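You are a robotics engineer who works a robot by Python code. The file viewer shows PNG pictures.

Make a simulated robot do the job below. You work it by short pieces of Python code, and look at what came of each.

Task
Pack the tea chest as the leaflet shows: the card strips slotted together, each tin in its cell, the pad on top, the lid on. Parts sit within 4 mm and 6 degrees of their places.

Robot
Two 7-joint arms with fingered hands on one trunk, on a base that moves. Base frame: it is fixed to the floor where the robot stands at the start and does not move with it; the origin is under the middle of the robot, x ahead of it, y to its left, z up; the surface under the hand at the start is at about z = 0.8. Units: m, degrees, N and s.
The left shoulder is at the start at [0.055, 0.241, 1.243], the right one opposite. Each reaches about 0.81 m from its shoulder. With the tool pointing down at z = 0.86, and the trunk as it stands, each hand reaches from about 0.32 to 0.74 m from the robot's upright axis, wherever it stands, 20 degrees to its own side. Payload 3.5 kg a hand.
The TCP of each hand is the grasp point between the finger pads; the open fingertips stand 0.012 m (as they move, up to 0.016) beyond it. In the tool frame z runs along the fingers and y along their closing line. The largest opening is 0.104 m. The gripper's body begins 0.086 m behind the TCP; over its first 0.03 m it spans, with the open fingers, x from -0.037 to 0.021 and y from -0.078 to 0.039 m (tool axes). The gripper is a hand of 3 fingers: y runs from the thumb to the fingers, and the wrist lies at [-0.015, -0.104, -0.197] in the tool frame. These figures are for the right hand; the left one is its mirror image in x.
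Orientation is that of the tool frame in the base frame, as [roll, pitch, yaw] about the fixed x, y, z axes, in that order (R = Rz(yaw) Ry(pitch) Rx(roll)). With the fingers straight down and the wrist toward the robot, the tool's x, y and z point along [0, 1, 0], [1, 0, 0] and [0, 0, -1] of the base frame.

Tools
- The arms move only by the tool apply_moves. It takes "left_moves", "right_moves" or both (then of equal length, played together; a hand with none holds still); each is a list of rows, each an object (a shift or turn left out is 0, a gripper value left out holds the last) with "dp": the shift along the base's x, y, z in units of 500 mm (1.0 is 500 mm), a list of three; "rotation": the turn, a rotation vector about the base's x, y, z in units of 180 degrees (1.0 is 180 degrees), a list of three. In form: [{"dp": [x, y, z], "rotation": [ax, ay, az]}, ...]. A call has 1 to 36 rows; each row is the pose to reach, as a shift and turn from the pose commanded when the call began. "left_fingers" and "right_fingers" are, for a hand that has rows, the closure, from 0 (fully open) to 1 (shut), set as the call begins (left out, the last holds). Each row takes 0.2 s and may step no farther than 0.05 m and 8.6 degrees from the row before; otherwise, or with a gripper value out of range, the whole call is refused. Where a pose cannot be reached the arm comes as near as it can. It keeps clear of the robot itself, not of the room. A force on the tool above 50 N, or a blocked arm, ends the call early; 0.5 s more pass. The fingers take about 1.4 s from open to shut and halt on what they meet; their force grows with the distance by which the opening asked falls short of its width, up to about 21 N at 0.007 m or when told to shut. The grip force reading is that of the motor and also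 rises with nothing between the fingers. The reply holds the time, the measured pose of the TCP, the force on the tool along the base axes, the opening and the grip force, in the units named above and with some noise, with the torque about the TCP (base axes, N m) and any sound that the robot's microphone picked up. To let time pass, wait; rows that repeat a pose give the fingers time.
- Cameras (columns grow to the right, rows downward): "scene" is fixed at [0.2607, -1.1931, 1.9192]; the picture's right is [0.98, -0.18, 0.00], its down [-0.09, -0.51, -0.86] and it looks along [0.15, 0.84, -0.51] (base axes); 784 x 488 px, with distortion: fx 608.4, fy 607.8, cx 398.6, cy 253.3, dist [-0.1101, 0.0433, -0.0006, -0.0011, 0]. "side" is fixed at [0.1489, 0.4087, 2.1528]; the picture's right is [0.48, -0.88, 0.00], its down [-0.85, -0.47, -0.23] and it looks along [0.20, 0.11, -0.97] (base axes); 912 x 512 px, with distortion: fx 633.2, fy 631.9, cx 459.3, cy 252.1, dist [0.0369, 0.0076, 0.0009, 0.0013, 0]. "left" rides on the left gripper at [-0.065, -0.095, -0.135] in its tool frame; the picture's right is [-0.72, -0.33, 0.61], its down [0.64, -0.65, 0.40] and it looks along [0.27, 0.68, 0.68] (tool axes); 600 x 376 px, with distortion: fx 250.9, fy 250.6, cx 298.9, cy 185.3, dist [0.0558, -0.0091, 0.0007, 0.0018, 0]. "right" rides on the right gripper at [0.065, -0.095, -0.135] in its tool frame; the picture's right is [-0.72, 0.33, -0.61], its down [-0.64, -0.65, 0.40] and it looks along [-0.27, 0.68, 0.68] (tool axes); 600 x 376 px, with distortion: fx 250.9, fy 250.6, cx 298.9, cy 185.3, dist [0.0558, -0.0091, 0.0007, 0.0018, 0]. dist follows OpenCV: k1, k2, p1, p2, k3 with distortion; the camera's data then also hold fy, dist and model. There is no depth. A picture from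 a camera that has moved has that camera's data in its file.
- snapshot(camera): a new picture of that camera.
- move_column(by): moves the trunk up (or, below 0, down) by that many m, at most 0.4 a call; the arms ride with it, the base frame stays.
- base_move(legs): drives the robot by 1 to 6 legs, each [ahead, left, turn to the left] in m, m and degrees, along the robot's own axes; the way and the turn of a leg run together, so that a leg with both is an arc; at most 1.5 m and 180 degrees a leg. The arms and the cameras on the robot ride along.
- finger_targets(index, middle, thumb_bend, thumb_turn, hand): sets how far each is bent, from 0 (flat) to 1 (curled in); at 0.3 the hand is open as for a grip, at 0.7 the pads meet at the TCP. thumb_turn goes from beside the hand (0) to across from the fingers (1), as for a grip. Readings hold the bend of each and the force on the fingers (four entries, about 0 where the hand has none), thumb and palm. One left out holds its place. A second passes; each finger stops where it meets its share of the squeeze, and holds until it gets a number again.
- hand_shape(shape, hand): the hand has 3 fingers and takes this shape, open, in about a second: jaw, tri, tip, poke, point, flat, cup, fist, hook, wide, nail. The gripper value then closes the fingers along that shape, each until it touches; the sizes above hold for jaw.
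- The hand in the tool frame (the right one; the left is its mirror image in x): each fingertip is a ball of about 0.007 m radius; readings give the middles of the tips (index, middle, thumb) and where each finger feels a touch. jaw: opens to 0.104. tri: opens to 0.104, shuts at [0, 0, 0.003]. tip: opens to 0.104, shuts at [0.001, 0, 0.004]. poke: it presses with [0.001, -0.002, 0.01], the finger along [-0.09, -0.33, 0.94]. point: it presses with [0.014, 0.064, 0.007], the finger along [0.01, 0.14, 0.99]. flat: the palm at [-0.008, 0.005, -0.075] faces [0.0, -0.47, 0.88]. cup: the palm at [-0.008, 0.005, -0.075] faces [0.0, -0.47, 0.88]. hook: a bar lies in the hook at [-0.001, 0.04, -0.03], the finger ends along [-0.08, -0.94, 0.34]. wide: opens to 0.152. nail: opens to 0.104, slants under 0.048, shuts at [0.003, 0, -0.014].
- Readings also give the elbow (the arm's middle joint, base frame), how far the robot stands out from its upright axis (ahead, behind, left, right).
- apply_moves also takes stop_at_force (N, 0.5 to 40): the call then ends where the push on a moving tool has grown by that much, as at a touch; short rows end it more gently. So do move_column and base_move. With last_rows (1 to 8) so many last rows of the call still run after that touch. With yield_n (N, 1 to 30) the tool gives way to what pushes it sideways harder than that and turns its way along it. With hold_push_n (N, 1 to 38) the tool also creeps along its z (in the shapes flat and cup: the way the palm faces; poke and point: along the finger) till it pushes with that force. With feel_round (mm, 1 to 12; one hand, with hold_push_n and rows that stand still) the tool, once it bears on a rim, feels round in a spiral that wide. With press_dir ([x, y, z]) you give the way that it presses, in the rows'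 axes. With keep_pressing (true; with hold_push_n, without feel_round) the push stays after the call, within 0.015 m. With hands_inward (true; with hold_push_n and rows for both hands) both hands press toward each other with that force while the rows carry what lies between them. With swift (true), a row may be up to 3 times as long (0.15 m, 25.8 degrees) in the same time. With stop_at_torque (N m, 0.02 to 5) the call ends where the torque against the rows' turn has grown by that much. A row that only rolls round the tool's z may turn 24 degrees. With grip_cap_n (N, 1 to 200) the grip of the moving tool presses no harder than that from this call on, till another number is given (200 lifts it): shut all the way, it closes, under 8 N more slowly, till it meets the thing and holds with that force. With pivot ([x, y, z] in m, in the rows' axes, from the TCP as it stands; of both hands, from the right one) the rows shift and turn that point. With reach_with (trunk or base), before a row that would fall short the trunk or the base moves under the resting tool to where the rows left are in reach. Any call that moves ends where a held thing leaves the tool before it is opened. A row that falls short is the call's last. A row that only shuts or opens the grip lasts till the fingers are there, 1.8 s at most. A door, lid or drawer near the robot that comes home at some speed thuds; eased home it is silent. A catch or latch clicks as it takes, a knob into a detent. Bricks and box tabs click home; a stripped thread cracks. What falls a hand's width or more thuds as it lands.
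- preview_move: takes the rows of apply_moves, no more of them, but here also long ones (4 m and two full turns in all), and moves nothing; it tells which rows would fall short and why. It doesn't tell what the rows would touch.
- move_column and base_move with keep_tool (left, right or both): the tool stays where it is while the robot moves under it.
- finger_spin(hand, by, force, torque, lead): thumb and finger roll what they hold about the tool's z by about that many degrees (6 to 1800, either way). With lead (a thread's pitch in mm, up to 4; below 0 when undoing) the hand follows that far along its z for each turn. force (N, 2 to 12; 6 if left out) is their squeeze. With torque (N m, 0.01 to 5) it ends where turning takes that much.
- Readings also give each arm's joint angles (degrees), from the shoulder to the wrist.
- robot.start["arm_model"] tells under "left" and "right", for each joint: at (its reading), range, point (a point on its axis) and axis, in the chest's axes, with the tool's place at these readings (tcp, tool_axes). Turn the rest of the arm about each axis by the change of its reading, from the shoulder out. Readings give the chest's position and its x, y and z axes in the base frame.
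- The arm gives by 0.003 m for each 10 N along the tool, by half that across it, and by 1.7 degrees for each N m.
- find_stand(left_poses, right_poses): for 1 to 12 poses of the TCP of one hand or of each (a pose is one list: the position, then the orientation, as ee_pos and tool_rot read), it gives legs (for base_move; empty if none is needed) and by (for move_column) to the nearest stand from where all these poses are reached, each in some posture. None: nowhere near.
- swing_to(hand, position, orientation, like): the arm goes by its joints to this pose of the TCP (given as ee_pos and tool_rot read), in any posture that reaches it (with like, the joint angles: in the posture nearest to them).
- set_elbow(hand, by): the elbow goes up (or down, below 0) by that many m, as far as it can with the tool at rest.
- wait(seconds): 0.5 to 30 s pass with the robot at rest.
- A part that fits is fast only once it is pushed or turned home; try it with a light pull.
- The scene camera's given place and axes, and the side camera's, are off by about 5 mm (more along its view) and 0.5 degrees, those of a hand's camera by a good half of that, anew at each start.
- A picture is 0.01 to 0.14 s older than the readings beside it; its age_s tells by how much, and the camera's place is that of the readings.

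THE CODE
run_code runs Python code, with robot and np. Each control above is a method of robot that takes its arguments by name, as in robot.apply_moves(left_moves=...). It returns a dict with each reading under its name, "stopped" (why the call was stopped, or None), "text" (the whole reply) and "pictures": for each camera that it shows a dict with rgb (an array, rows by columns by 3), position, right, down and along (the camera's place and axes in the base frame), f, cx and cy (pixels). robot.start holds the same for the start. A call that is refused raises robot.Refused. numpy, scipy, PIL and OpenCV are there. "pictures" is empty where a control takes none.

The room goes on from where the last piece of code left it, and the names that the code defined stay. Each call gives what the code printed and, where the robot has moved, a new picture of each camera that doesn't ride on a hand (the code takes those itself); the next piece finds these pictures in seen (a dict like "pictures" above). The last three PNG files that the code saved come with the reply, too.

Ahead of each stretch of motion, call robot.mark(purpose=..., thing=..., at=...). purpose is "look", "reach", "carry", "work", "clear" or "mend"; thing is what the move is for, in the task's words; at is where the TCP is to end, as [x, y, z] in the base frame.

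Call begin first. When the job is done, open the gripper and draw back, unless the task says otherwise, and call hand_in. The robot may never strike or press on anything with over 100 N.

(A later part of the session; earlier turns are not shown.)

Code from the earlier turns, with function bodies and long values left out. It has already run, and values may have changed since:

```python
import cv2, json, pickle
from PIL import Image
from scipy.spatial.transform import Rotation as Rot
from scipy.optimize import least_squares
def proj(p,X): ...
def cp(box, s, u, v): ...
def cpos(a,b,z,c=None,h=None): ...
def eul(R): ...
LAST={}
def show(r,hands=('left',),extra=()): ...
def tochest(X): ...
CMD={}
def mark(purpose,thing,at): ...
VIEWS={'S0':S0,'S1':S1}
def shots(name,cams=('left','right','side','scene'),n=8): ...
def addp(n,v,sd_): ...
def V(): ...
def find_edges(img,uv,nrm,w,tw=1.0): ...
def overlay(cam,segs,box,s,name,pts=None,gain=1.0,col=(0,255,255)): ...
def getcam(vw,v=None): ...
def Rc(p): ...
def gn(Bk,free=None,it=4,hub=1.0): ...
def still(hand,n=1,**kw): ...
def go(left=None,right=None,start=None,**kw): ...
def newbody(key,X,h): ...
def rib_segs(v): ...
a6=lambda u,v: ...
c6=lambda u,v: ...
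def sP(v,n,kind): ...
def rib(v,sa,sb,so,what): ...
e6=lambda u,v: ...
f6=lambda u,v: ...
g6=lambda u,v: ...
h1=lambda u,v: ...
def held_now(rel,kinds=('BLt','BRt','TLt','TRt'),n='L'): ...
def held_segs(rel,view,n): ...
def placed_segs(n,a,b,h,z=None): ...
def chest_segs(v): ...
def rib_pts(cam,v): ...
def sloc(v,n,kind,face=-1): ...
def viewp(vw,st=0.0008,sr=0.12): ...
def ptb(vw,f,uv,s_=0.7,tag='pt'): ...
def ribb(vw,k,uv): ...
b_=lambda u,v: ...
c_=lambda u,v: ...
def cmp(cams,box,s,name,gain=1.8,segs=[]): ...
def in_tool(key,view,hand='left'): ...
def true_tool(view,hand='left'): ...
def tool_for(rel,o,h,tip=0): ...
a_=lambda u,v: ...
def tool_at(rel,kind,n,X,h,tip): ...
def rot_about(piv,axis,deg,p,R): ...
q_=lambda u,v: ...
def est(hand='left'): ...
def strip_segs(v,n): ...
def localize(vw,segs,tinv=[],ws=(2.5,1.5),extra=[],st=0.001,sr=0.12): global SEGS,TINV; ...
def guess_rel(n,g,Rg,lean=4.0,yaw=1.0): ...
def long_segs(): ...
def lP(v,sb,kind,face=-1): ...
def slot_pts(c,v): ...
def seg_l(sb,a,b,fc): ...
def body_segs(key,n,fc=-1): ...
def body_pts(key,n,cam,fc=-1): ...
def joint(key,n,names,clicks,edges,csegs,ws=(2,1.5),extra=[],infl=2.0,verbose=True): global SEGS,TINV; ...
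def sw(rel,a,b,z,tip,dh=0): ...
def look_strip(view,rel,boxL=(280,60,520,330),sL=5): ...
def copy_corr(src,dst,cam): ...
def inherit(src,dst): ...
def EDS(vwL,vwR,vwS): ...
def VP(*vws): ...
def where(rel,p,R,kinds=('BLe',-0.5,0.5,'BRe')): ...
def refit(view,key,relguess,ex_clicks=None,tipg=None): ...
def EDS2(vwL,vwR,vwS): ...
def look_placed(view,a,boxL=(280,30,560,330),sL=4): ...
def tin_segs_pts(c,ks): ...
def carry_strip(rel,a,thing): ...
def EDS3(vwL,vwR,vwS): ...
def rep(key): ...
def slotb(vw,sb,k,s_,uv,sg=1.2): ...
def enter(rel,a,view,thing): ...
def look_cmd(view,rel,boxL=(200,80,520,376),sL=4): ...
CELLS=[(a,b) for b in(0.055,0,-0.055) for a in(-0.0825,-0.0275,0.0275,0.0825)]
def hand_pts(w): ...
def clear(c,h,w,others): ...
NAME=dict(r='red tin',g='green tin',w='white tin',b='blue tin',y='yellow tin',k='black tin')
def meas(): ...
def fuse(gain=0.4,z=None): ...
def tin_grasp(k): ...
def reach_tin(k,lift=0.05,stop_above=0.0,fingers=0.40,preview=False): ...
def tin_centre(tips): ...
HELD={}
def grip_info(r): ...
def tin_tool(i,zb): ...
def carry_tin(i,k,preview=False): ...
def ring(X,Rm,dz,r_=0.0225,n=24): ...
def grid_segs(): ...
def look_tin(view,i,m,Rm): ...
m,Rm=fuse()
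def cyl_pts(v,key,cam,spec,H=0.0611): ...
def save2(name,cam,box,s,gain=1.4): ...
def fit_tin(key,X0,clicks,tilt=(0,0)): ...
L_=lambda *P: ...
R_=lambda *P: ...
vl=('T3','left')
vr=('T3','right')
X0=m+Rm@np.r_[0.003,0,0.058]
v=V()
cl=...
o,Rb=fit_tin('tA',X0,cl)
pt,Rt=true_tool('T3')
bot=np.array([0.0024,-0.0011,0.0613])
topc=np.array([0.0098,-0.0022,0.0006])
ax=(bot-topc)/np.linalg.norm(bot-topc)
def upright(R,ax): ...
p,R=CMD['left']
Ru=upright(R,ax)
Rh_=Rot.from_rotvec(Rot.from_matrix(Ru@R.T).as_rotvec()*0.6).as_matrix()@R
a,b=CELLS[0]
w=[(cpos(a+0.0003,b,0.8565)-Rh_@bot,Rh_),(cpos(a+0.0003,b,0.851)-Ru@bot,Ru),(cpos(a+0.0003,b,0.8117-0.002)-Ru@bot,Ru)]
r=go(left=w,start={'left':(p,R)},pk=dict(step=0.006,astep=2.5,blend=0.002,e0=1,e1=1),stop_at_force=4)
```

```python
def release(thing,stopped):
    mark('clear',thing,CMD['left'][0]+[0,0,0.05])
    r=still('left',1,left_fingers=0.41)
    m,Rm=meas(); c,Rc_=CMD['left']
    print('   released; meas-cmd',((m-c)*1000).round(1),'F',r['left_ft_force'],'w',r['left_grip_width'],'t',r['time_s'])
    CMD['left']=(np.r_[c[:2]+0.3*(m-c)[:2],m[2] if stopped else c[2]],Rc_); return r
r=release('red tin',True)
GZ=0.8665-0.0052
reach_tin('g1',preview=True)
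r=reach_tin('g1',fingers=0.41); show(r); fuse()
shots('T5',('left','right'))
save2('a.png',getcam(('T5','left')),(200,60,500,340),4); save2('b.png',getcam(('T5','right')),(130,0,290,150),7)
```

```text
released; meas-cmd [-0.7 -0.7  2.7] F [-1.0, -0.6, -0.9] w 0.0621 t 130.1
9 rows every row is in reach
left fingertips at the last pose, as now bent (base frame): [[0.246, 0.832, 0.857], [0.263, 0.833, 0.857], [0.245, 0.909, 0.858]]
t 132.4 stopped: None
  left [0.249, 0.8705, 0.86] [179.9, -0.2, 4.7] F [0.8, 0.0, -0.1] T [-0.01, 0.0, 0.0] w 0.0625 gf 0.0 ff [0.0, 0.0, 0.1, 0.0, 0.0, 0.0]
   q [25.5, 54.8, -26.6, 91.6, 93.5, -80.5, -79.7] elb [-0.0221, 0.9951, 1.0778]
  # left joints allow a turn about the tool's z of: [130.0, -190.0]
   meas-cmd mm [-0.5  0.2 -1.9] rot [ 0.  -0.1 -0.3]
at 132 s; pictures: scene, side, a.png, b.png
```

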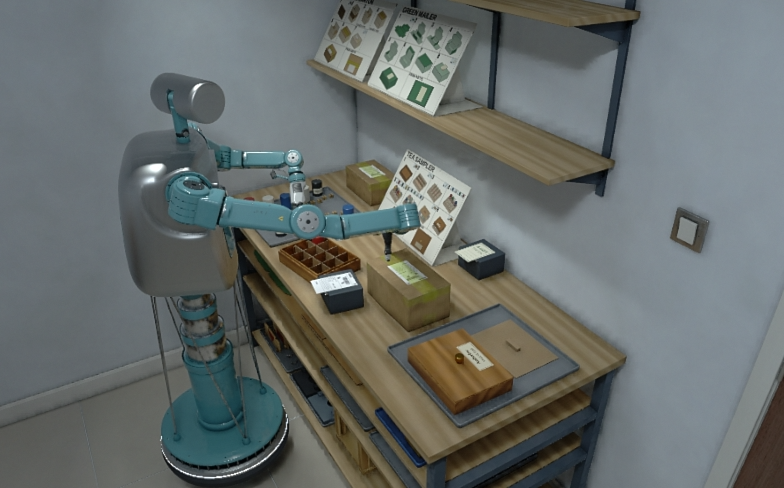

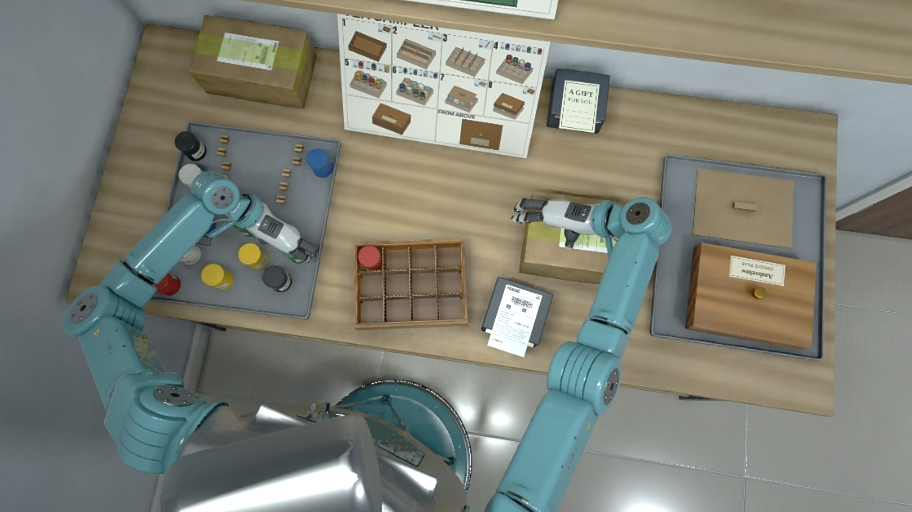

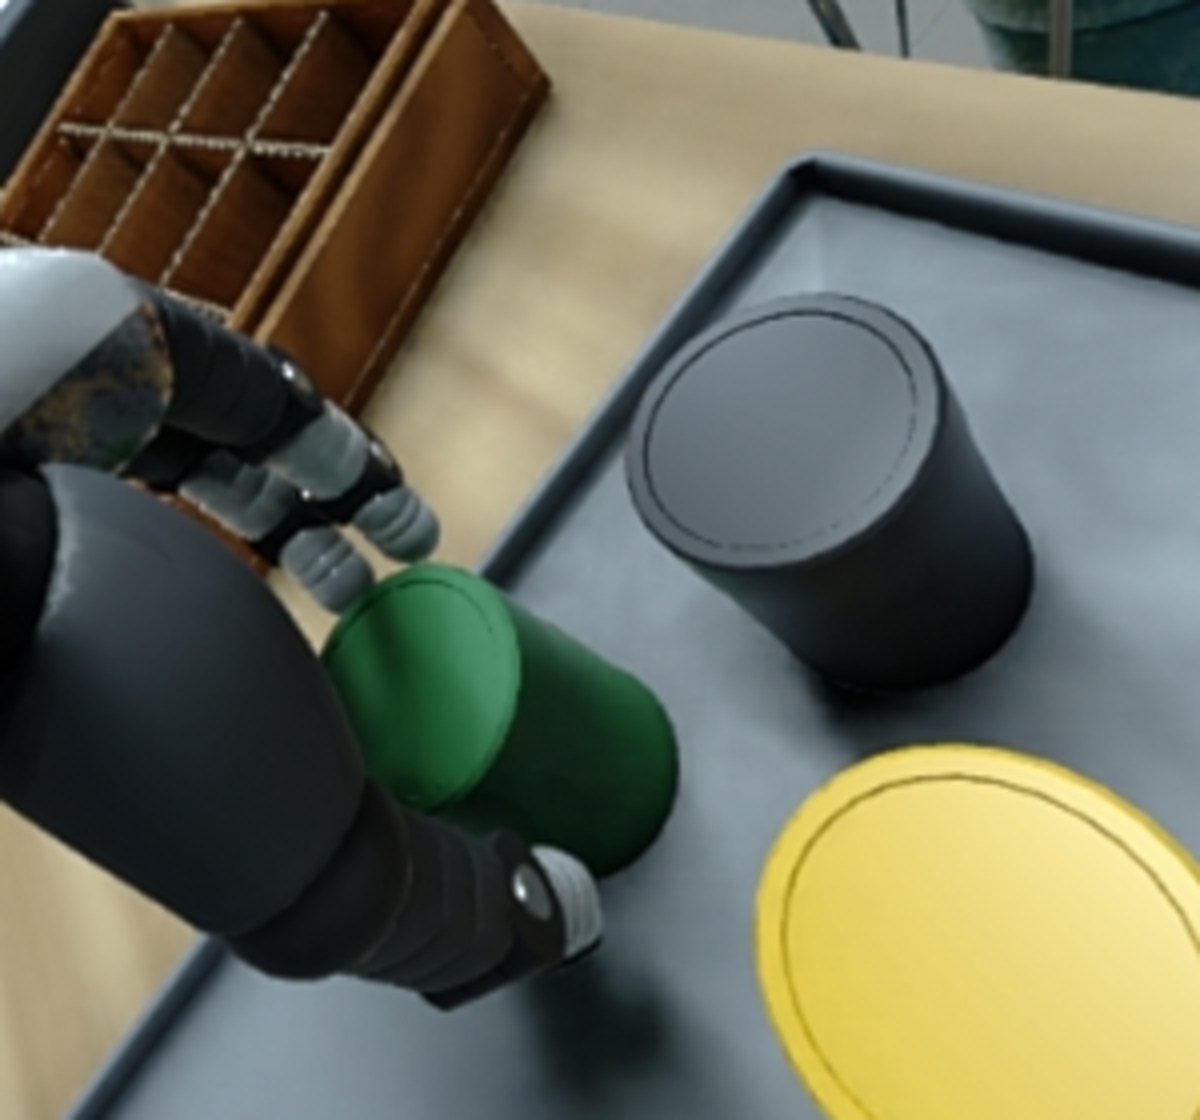

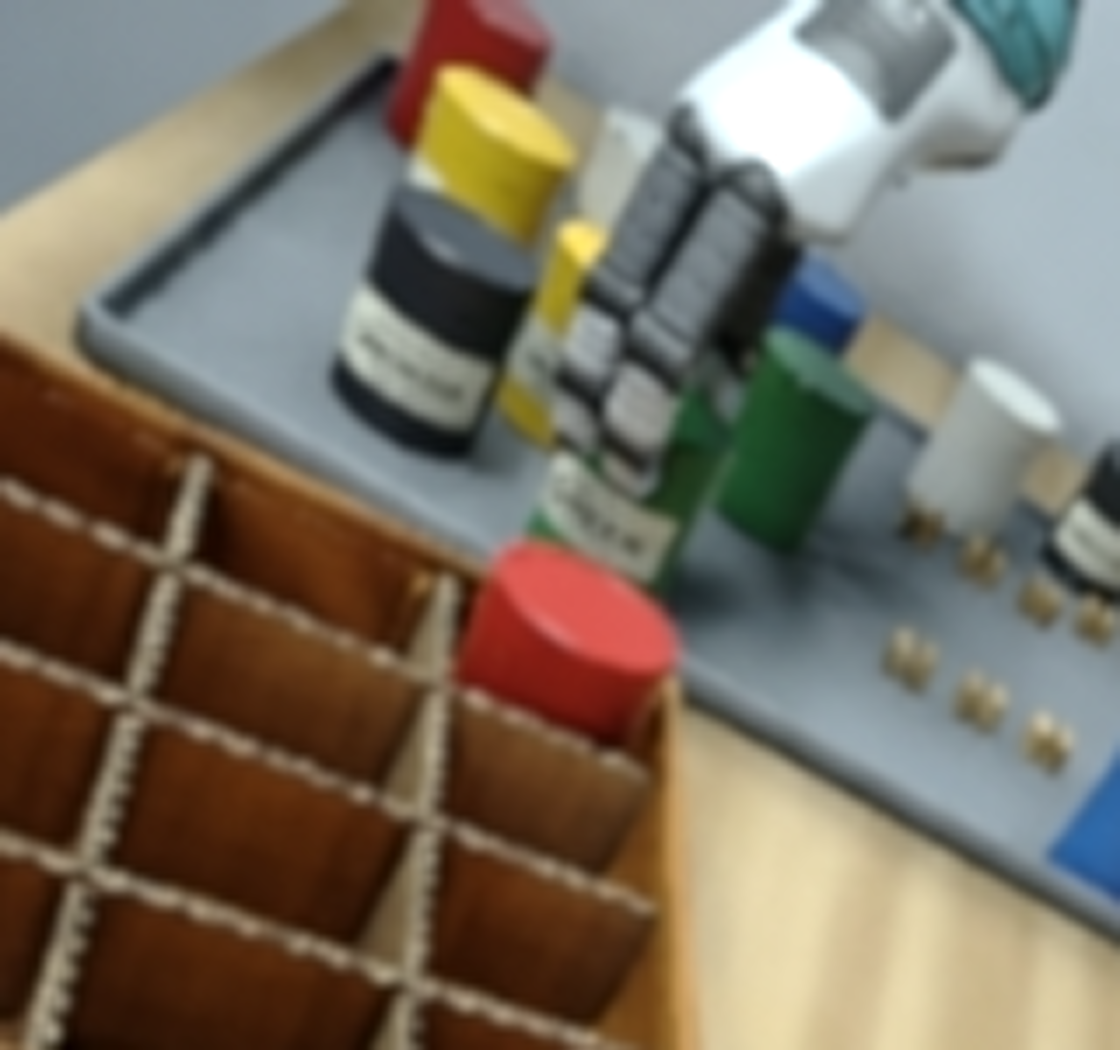

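```python
r=still('left',1,left_fingers=0.605,grip_cap_n=9); show(r); print(r['left_fingertips'],r['left_touch'])
shots('T6',('left',),n=4)
```

```text
t 133.7 stopped: None
  left [0.2489, 0.8706, 0.8601] [-180.0, -0.2, 4.8] F [-0.5, -0.4, 0.0] T [-0.02, 0.0, 0.0] w 0.041 gf 5.1 ff [2.9, 1.8, 0.0, 0.1, 4.9, 0.0]
   q [25.5, 54.8, -26.5, 91.7, 93.5, -80.5, -79.7] elb [-0.0221, 0.9951, 1.0778]
  # left joints allow a turn about the tool's z of: [130.0, -190.0]
[[-0.0059, 0.0263, 0.004], [0.0112, 0.0282, 0.0037], [0.0001, -0.0273, 0.0034]] [[-0.0033, 0.022, 0.0036], [0.0099, 0.0216, 0.0045], [0.0006, -0.0219, 0.0033]]
at 134 s; pictures: scene, side
```

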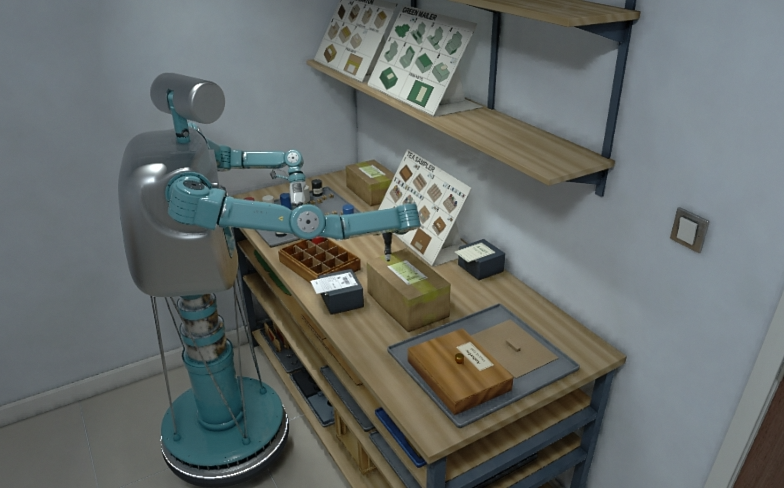

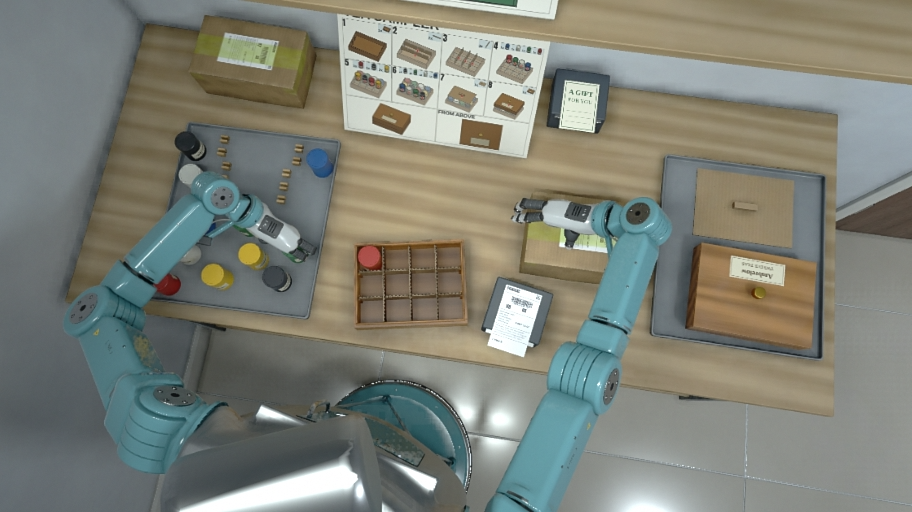

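```python
grip_info(r)
p,R=CMD['left']
mark('carry','green tin',tin_tool(1,0.8117)[0])
r=go(left=[(p+[0,0,0.03],R)],start={'left':(p,R)},pk=dict(e0=2,e1=0)); show(r); print(r['left_fingertips'],r['left_touch'])
shots('T7',('left',),n=4)
def tool_ring_view(view,name,c=(0.002,0),dz=0.0555,box=(260,170,400,310),s=6):
    cam=getcam((view,'left')); p,R=true_tool(view); X=p+R@np.r_[c,0]
    return overlay(cam,[],box,s,name,gain=1.4,pts=proj(cam,np.vstack([ring(X,R,dz,0.0221),ring(X,R,dz-0.061,0.0227)])))
Image.fromarray(np.hstack([tool_ring_view('T6',None),tool_ring_view('T7',None)])).save('a.png')
Image.fromarray(np.hstack([tool_ring_view('T2',None,dz=0.057),tool_ring_view('T3',None,dz=0.057)])).save('b.png')
```

```text
tin in tool [0.0042 0.0004] 0.0547 touches 3
t 134.6 stopped: None
  left [0.2476, 0.8694, 0.8894] [-180.0, -0.2, 4.8] F [-0.1, 0.5, -0.1] T [-0.03, 0.03, 0.0] w 0.0403 gf 0.6 ff [0.7, 0.5, 0.0, 0.1, 1.3, 0.1]
   q [26.6, 57.0, -25.1, 95.6, 95.2, -82.5, -75.9] elb [-0.0243, 1.0031, 1.0917]
  # left joints allow a turn about the tool's z of: [130.0, -150.0]
[[-0.0062, 0.0271, 0.004], [0.0112, 0.0282, 0.0037], [0.0001, -0.0303, 0.0026]] [[-0.0033, 0.0206, 0.003], [0.0104, 0.022, 0.0044], [0.0013, -0.0231, 0.0028]]
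at 135 s; pictures: scene, side, a.png, b.png
```

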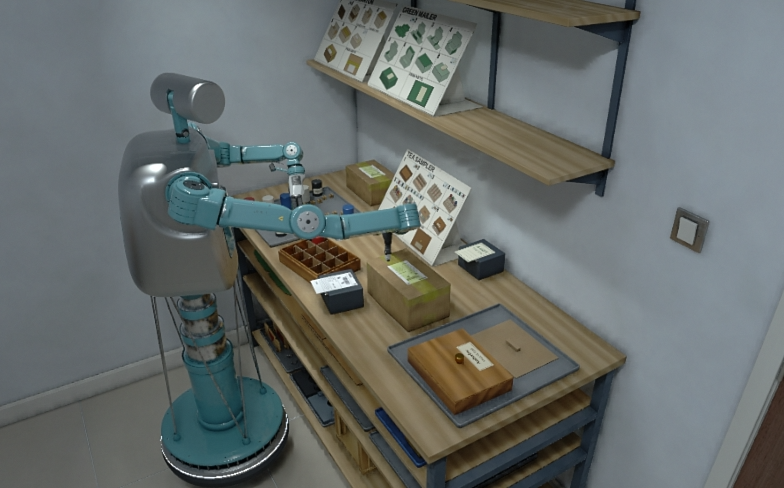

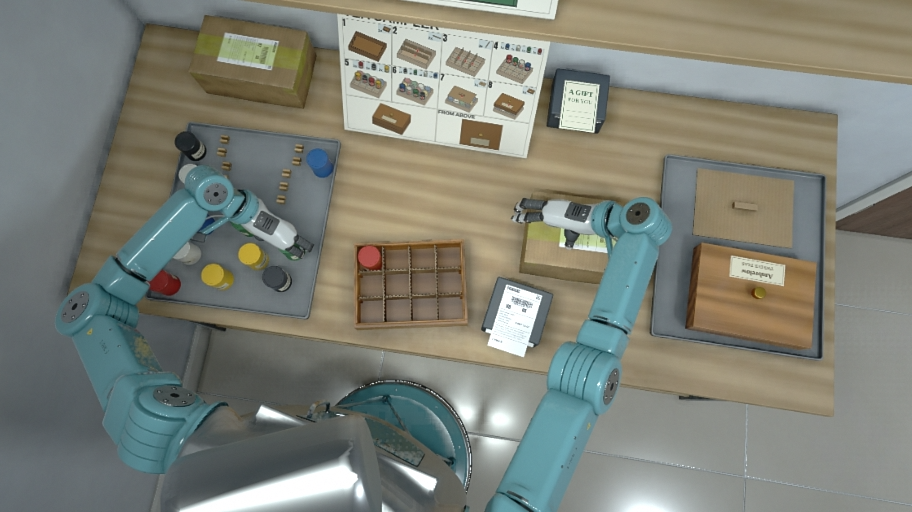

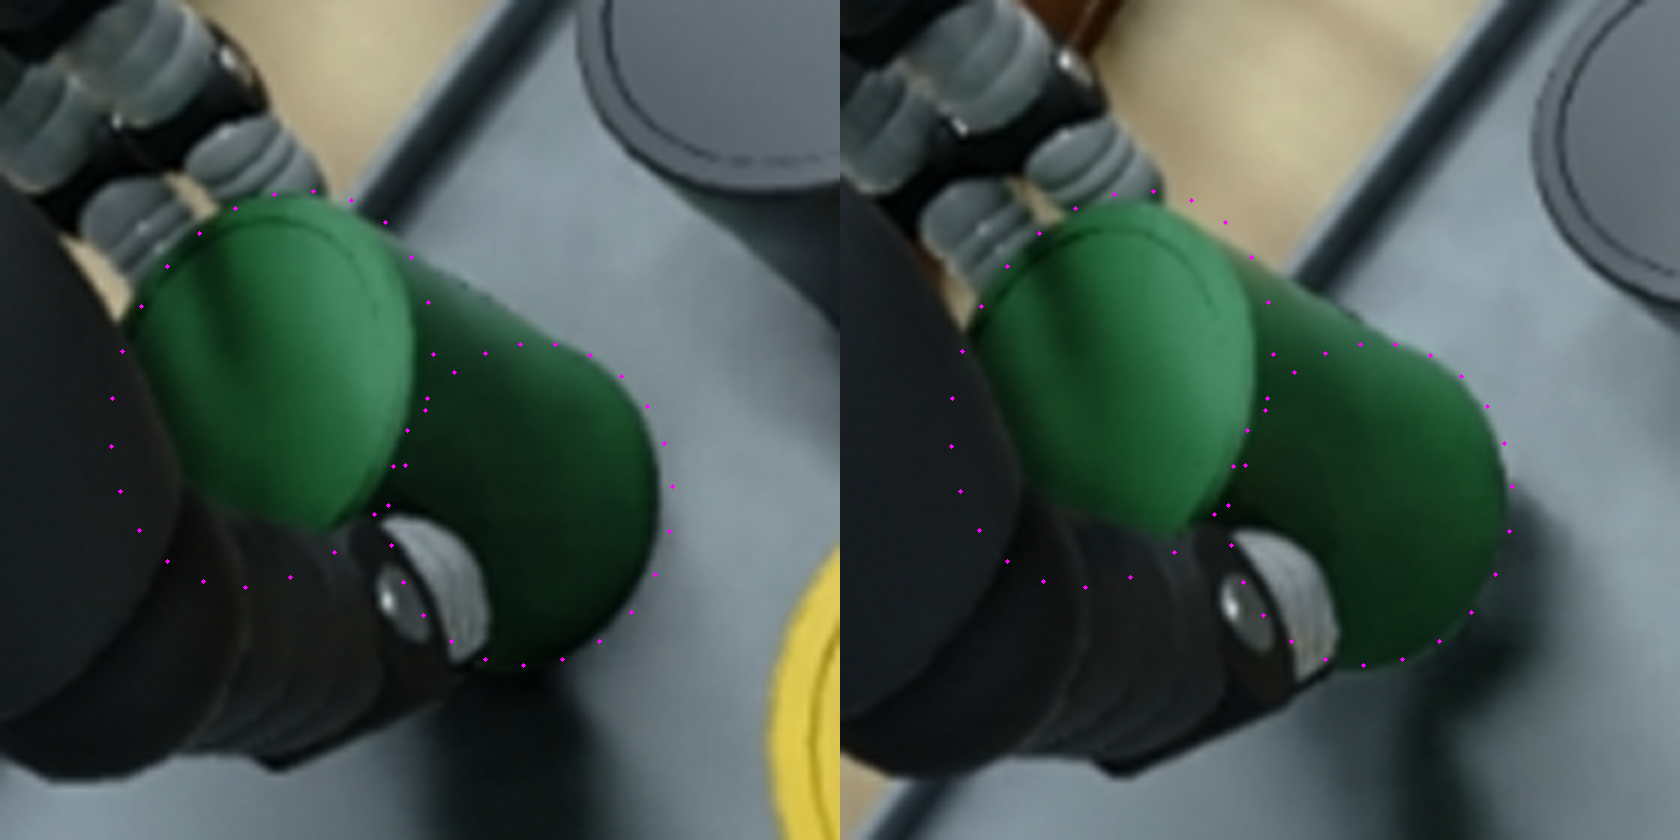

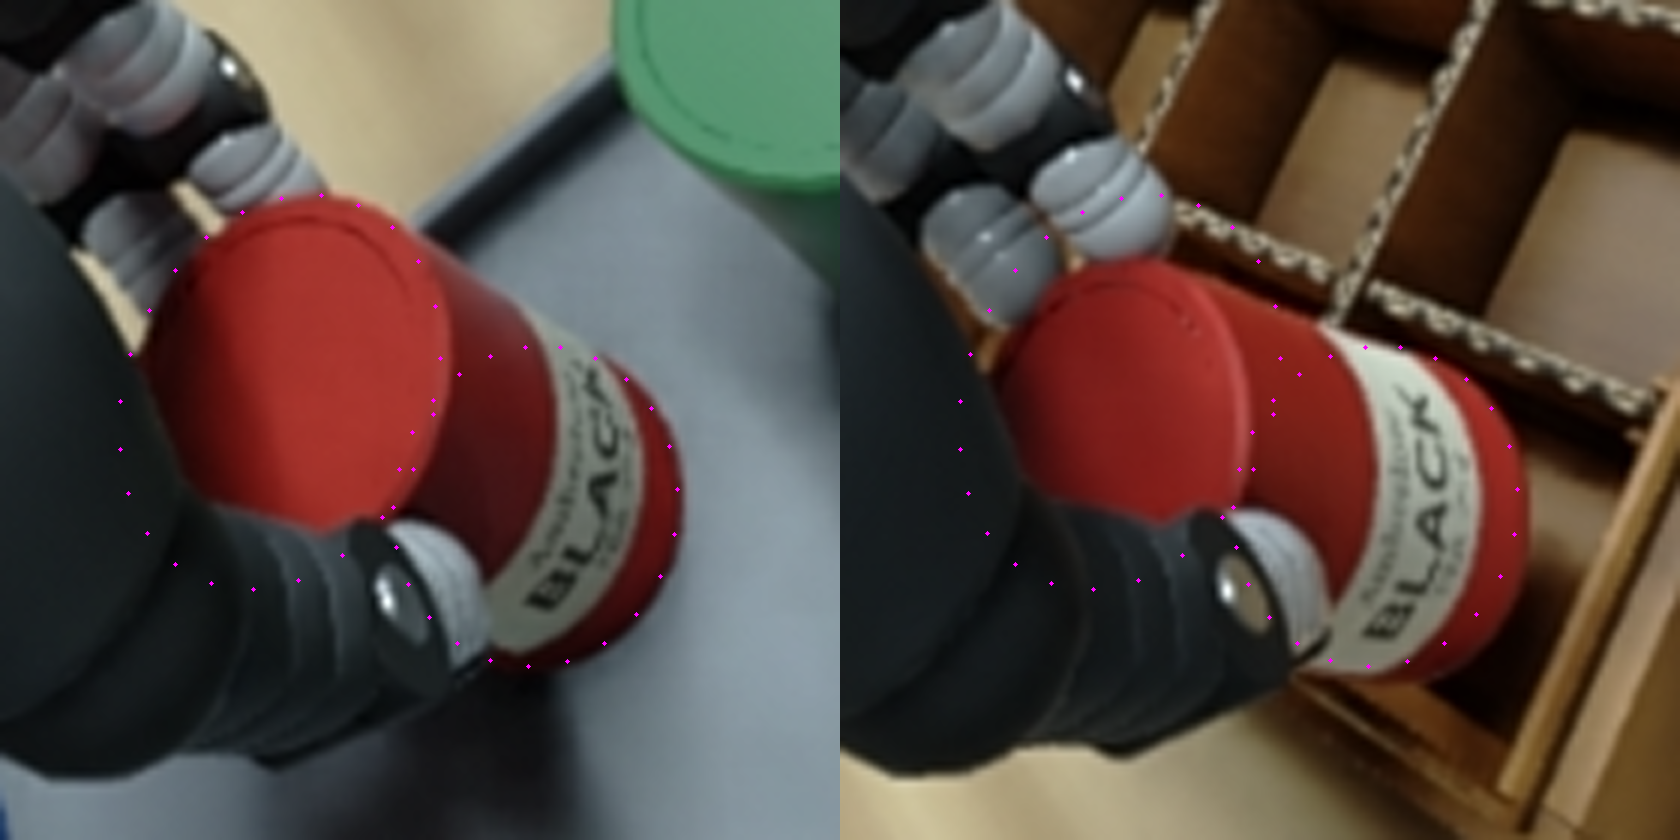

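```python
r=still('left',1,left_fingers=0.67,grip_cap_n=9); show(r); print(r['left_fingertips'],r['left_touch'])
shots('T8',('left',),n=4)
Image.fromarray(np.hstack([tool_ring_view('T7',None),tool_ring_view('T8',None)])).save('a.png')
```

```text
t 135.3 stopped: None
  left [0.2475, 0.869, 0.8889] [-180.0, -0.1, 4.8] F [0.4, 0.1, -0.5] T [0.03, 0.02, -0.02] w 0.0385 gf 9.1 ff [4.6, 3.2, 0.0, 0.1, 8.0, 0.0]
   q [26.6, 56.9, -25.1, 95.6, 95.2, -82.5, -75.9] elb [-0.0243, 1.0031, 1.0917]
  # left joints allow a turn about the tool's z of: [130.0, -150.0]
[[-0.0061, 0.0254, 0.0041], [0.0117, 0.0271, 0.0044], [0.0004, -0.0273, 0.0029]] [[-0.004, 0.0208, 0.0044], [0.0113, 0.0223, 0.0043], [0.0003, -0.0214, 0.0039]]
at 135 s; pictures: scene, side, a.png
```

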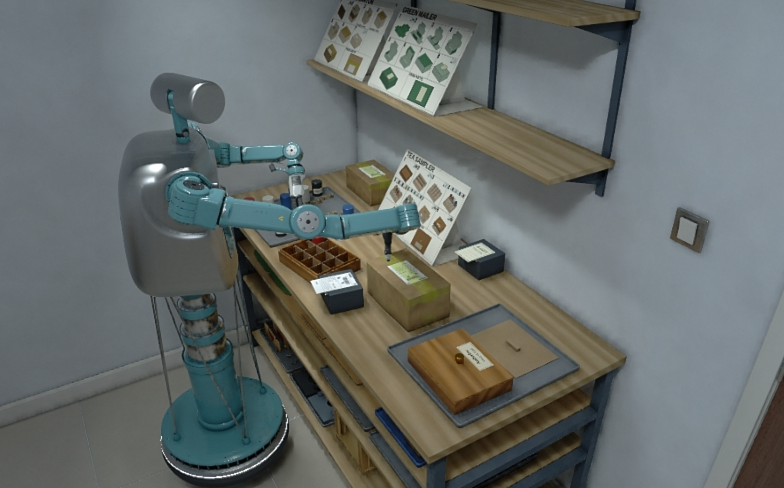

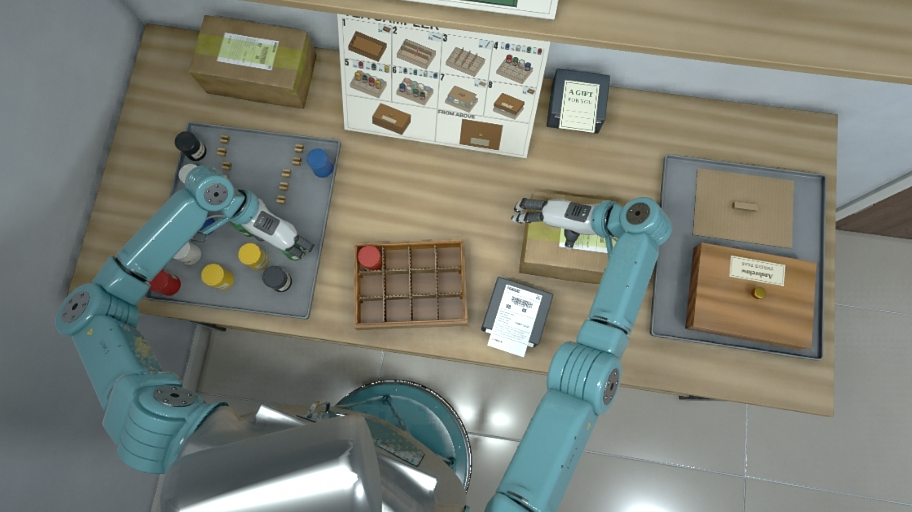

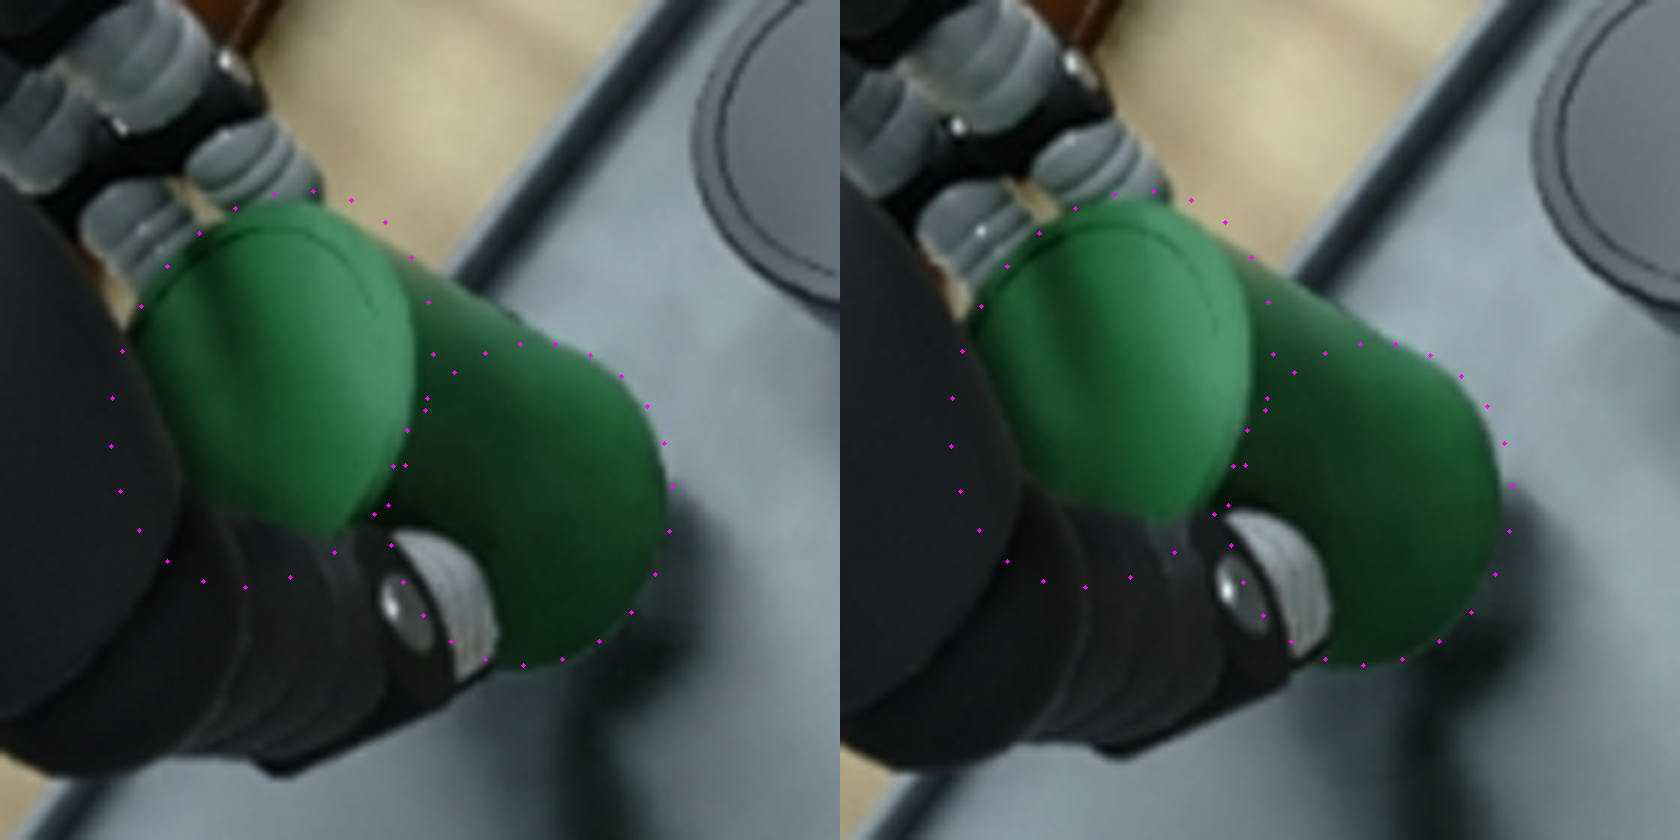

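```python
def tool_cam(view):
    c=dict(getcam((view,'left'))); p,R=true_tool(view); M=Rc(c)@R
    c['position']=R.T@(c['position']-p); c['right'],c['down'],c['along']=M; c['_R']=M; return c
HSPEC=np.array([(0,t) for t in np.linspace(-0.95,-0.45,7)]+[(3,t) for t in np.linspace(0.1,0.9,9)]+[(1,t) for t in np.linspace(-0.9,0.95,22)]+[(4,t) for t in np.linspace(0.0,0.8,9)],float)
def held_pts(x,cam,spec):
    # x: centre at tool z=0 (2), bottom z, slopes dx/dz, dy/dz
    d=np.array([x[3],x[4],1.0]); d/=np.linalg.norm(d); o=np.array([x[0],x[1],0])+d*x[2]/d[2]
    e3=-d; e1=np.cross([0,1,0],e3); e1/=np.linalg.norm(e1); Rb=np.c_[e1,np.cross(e3,e1),e3]
    cp_=Rb.T@(cam['position']-o); dd=-cp_[:2]; D=np.linalg.norm(dd); a0=np.arctan2(dd[1],dd[0]); ta=np.arccos(-min(0.0225/D,0.99))
    kind,t=spec[:,0],spec[:,1]; H=0.0608
    ang=np.where(kind==0,a0+t*ta,np.where(kind==2,a0+ta,np.where(kind==3,a0-ta,a0+np.pi+t*(np.pi-ta))))
    z=np.where((kind==0)|(kind==4),H,np.where(kind==1,0,t*H)); r_=np.where(kind==1,0.0221,np.where(kind==4,0.0222,0.0226))
    return o+np.c_[r_*np.cos(ang),r_*np.sin(ang),z]@Rb.T
def fit_held(view,rd,dz0,name=None):
    cam=tool_cam(view); tips=np.array(rd['left_fingertips']); T=np.array([t for t in rd['left_touch'] if t is not None and len(t)==3])
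    def touch_res(x):
        f=lambda P:np.linalg.norm(P[:,:2]-(x[:2]+np.outer(P[:,2],x[3:5])),axis=1)
        return np.r_[(f(tips)-0.0281)/0.0007,(f(T)-0.0223)/0.0008 if len(T) else []]
    pri=lambda x:np.array([(x[2]-dz0-0.001)/0.002,x[3]/0.06,x[4]/0.04])
    x=least_squares(lambda x:np.r_[touch_res(x),pri(x)],[0.003,0,dz0,0,0],x_scale=[1e-3]*3+[1e-2]*2).x
    for w in(5,3,2,1.5):
        uv=proj(cam,held_pts(x,cam,HSPEC)); tg=proj(cam,held_pts(x,cam,HSPEC+[0,0.001]))-uv; tg/=np.linalg.norm(tg,axis=1,keepdims=True); nr=np.c_[-tg[:,1],tg[:,0]]
        off,mag,ok=find_edges(cam['rgbf'],uv,nr,w); ok&=mag>5; q=(uv+nr*off[:,None])[ok]
        er=lambda x:((proj(cam,held_pts(x,cam,HSPEC[ok]))-q)*nr[ok]).sum(1)/0.8
        x=least_squares(lambda x:np.r_[touch_res(x),pri(x),er(x)],x,x_scale=[1e-3]*3+[1e-2]*2,loss='soft_l1').x
    bot=np.array([x[0]+x[3]*x[2],x[1]+x[4]*x[2],x[2]]); ax=np.array([x[3],x[4],1]); ax/=np.linalg.norm(ax)
    print('   held: grip',(x[:2]*1000).round(1),'bottom',(bot*1000).round(1),'tilt',np.degrees(x[3:5]).round(1),'edges',ok.sum(),'rms',round(float(np.sqrt(np.mean(er(x)**2))*0.8),2),'ff',rd['left_finger forces'])
    im=overlay(cam,[],(260,170,400,310),5,name,gain=1.4,pts=proj(cam,held_pts(x,cam,HSPEC)))
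    return bot,ax,im
ims=[fit_held(k,VIEWS[k]['r'],d)[2] for k,d in(('T8',0.0547),('T3',0.057),('T2',0.057),('T6',0.0547))]
Image.fromarray(np.vstack([np.hstack(ims[:2]),np.hstack(ims[2:])])).save('a.png')
```

```text
   held: grip [4.  0.3] bottom [ 3.4  0.3 55. ] tilt [-0.6  0.1] edges 47 rms 0.51 ff [4.6, 3.2, 0.0, 0.1, 8.0, 0.0]
   held: grip [ 9.7 -1.8] bottom [ 7.   4.1 61. ] tilt [-2.5  5.5] edges 47 rms 0.87 ff [2.2, 5.4, 0.0, 0.0, 7.7, 0.0]
   held: grip [ 0.9 -0.7] bottom [ 1.5 -0.8 57.1] tilt [ 0.6 -0. ] edges 43 rms 0.35 ff [7.4, 4.7, 0.0, 0.0, 11.6, 0.0]
   held: grip [3.3 0.4] bottom [ 3.2 -0.  54.2] tilt [-0.1 -0.4] edges 45 rms 0.52 ff [2.9, 1.8, 0.0, 0.1, 4.9, 0.0]
at 135 s; pictures: a.png
```

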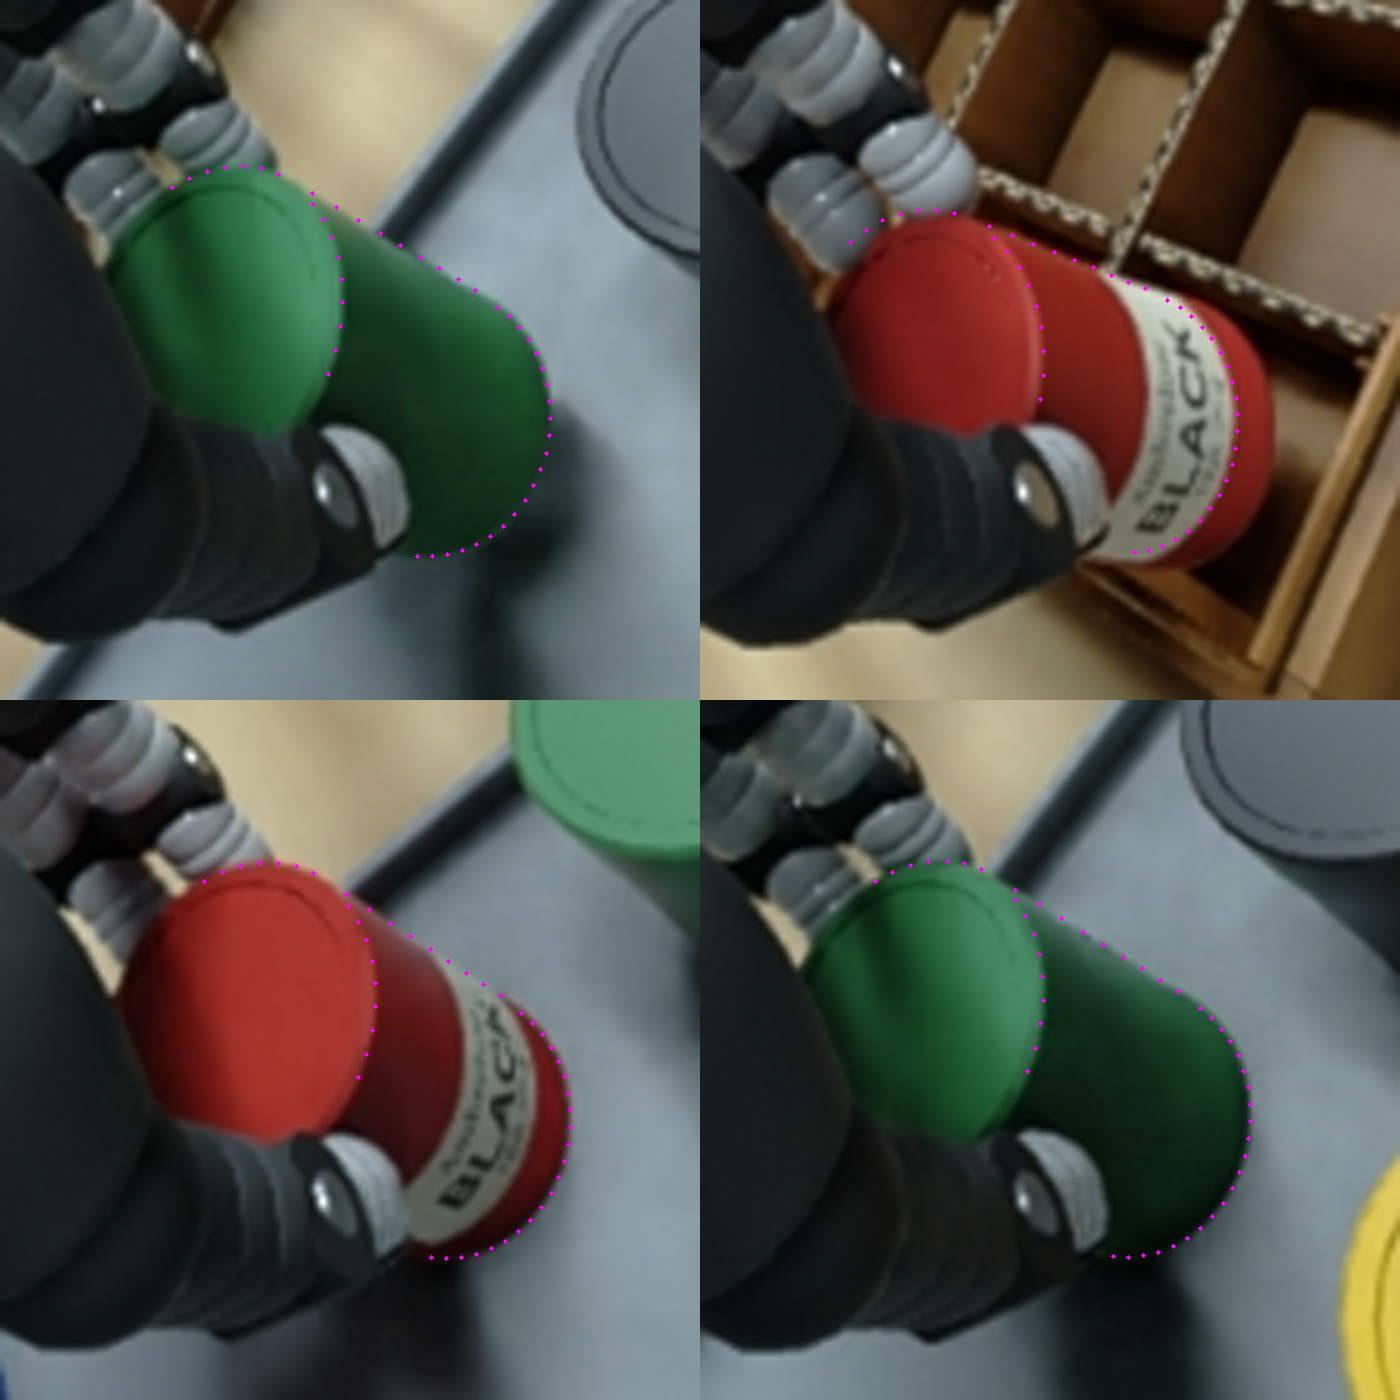

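```python
HELD.update(c=np.array([0.0034,0.0003]),dz=0.055)
def carry_tin(i,k,preview=False,e0=2):
    p,R=CMD['left']; ph,Rh=tin_tool(i,0.8655)
    w=[(np.r_[p[:2],0.905],None),(np.r_[p[:2],0.955],None),(np.r_[ph[:2],0.960],Rh),(ph,Rh)]
    if preview: return go(left=w,start={'left':(p,R)},pk=dict(blend=0.03),preview=True)
    mark('carry',NAME[k[0]],tin_tool(i,0.8117)[0])
    return go(left=w,start={'left':(p,R)},pk=dict(blend=0.03,e0=e0))
def hover_check(view,i):
    m,Rm=fuse(); shots(view,('left','right'),n=6)
    bot,ax,im=fit_held(view,LAST,HELD['dz']); HELD.update(bot=bot,ax=ax)
    X=m+Rm@bot; print('   bottom - cell mm',((tochest(X)-np.r_[CELLS[i],0.8117])*1000).round(1))
    v=V(); c=getcam((view,'left')); im2=overlay(c,grid_segs(),(200,60,520,340),2.5,None,gain=1.3)
    Image.fromarray(np.hstack([im,im2])).save('a.png')
    c=getcam((view,'right')); overlay(c,grid_segs(),(60,0,280,200),4,'b.png',gain=1.4,pts=proj(c,ring(X,Rm,0,0.0221)))
carry_tin(1,'g1',preview=True)
r=carry_tin(1,'g1'); show(r); hover_check('T9',1)
```

```text
10 rows every row is in reach
left fingertips at the last pose, as now bent (base frame): [[0.323, 0.649, 0.917], [0.34, 0.643, 0.917], [0.344, 0.699, 0.918]]
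t 137.8 stopped: None
  left [0.3353, 0.6729, 0.9186] [179.9, -0.1, -15.9] F [1.0, 0.2, -0.3] T [-0.02, 0.02, -0.04] w 0.0381 gf 8.3 ff [4.6, 3.2, 0.1, 0.1, 7.9, 0.1]
   q [53.2, 24.8, -44.4, 81.8, 83.7, -93.4, -71.6] elb [0.124, 0.8832, 1.068]
  # left joints allow a turn about the tool's z of: [120.0, -160.0]
   meas-cmd mm [-0.2  0.4 -1.5] rot [ 0. -0.  0.]
   held: grip [ 3.8 -0.1] bottom [ 3.4 -0.5 54.4] tilt [-0.4 -0.4] edges 46 rms 0.55 ff [4.6, 3.2, 0.1, 0.1, 7.9, 0.1]
   bottom - cell mm [-0.7  0.7 52.9]
at 138 s; pictures: scene, side, a.png, b.png
```

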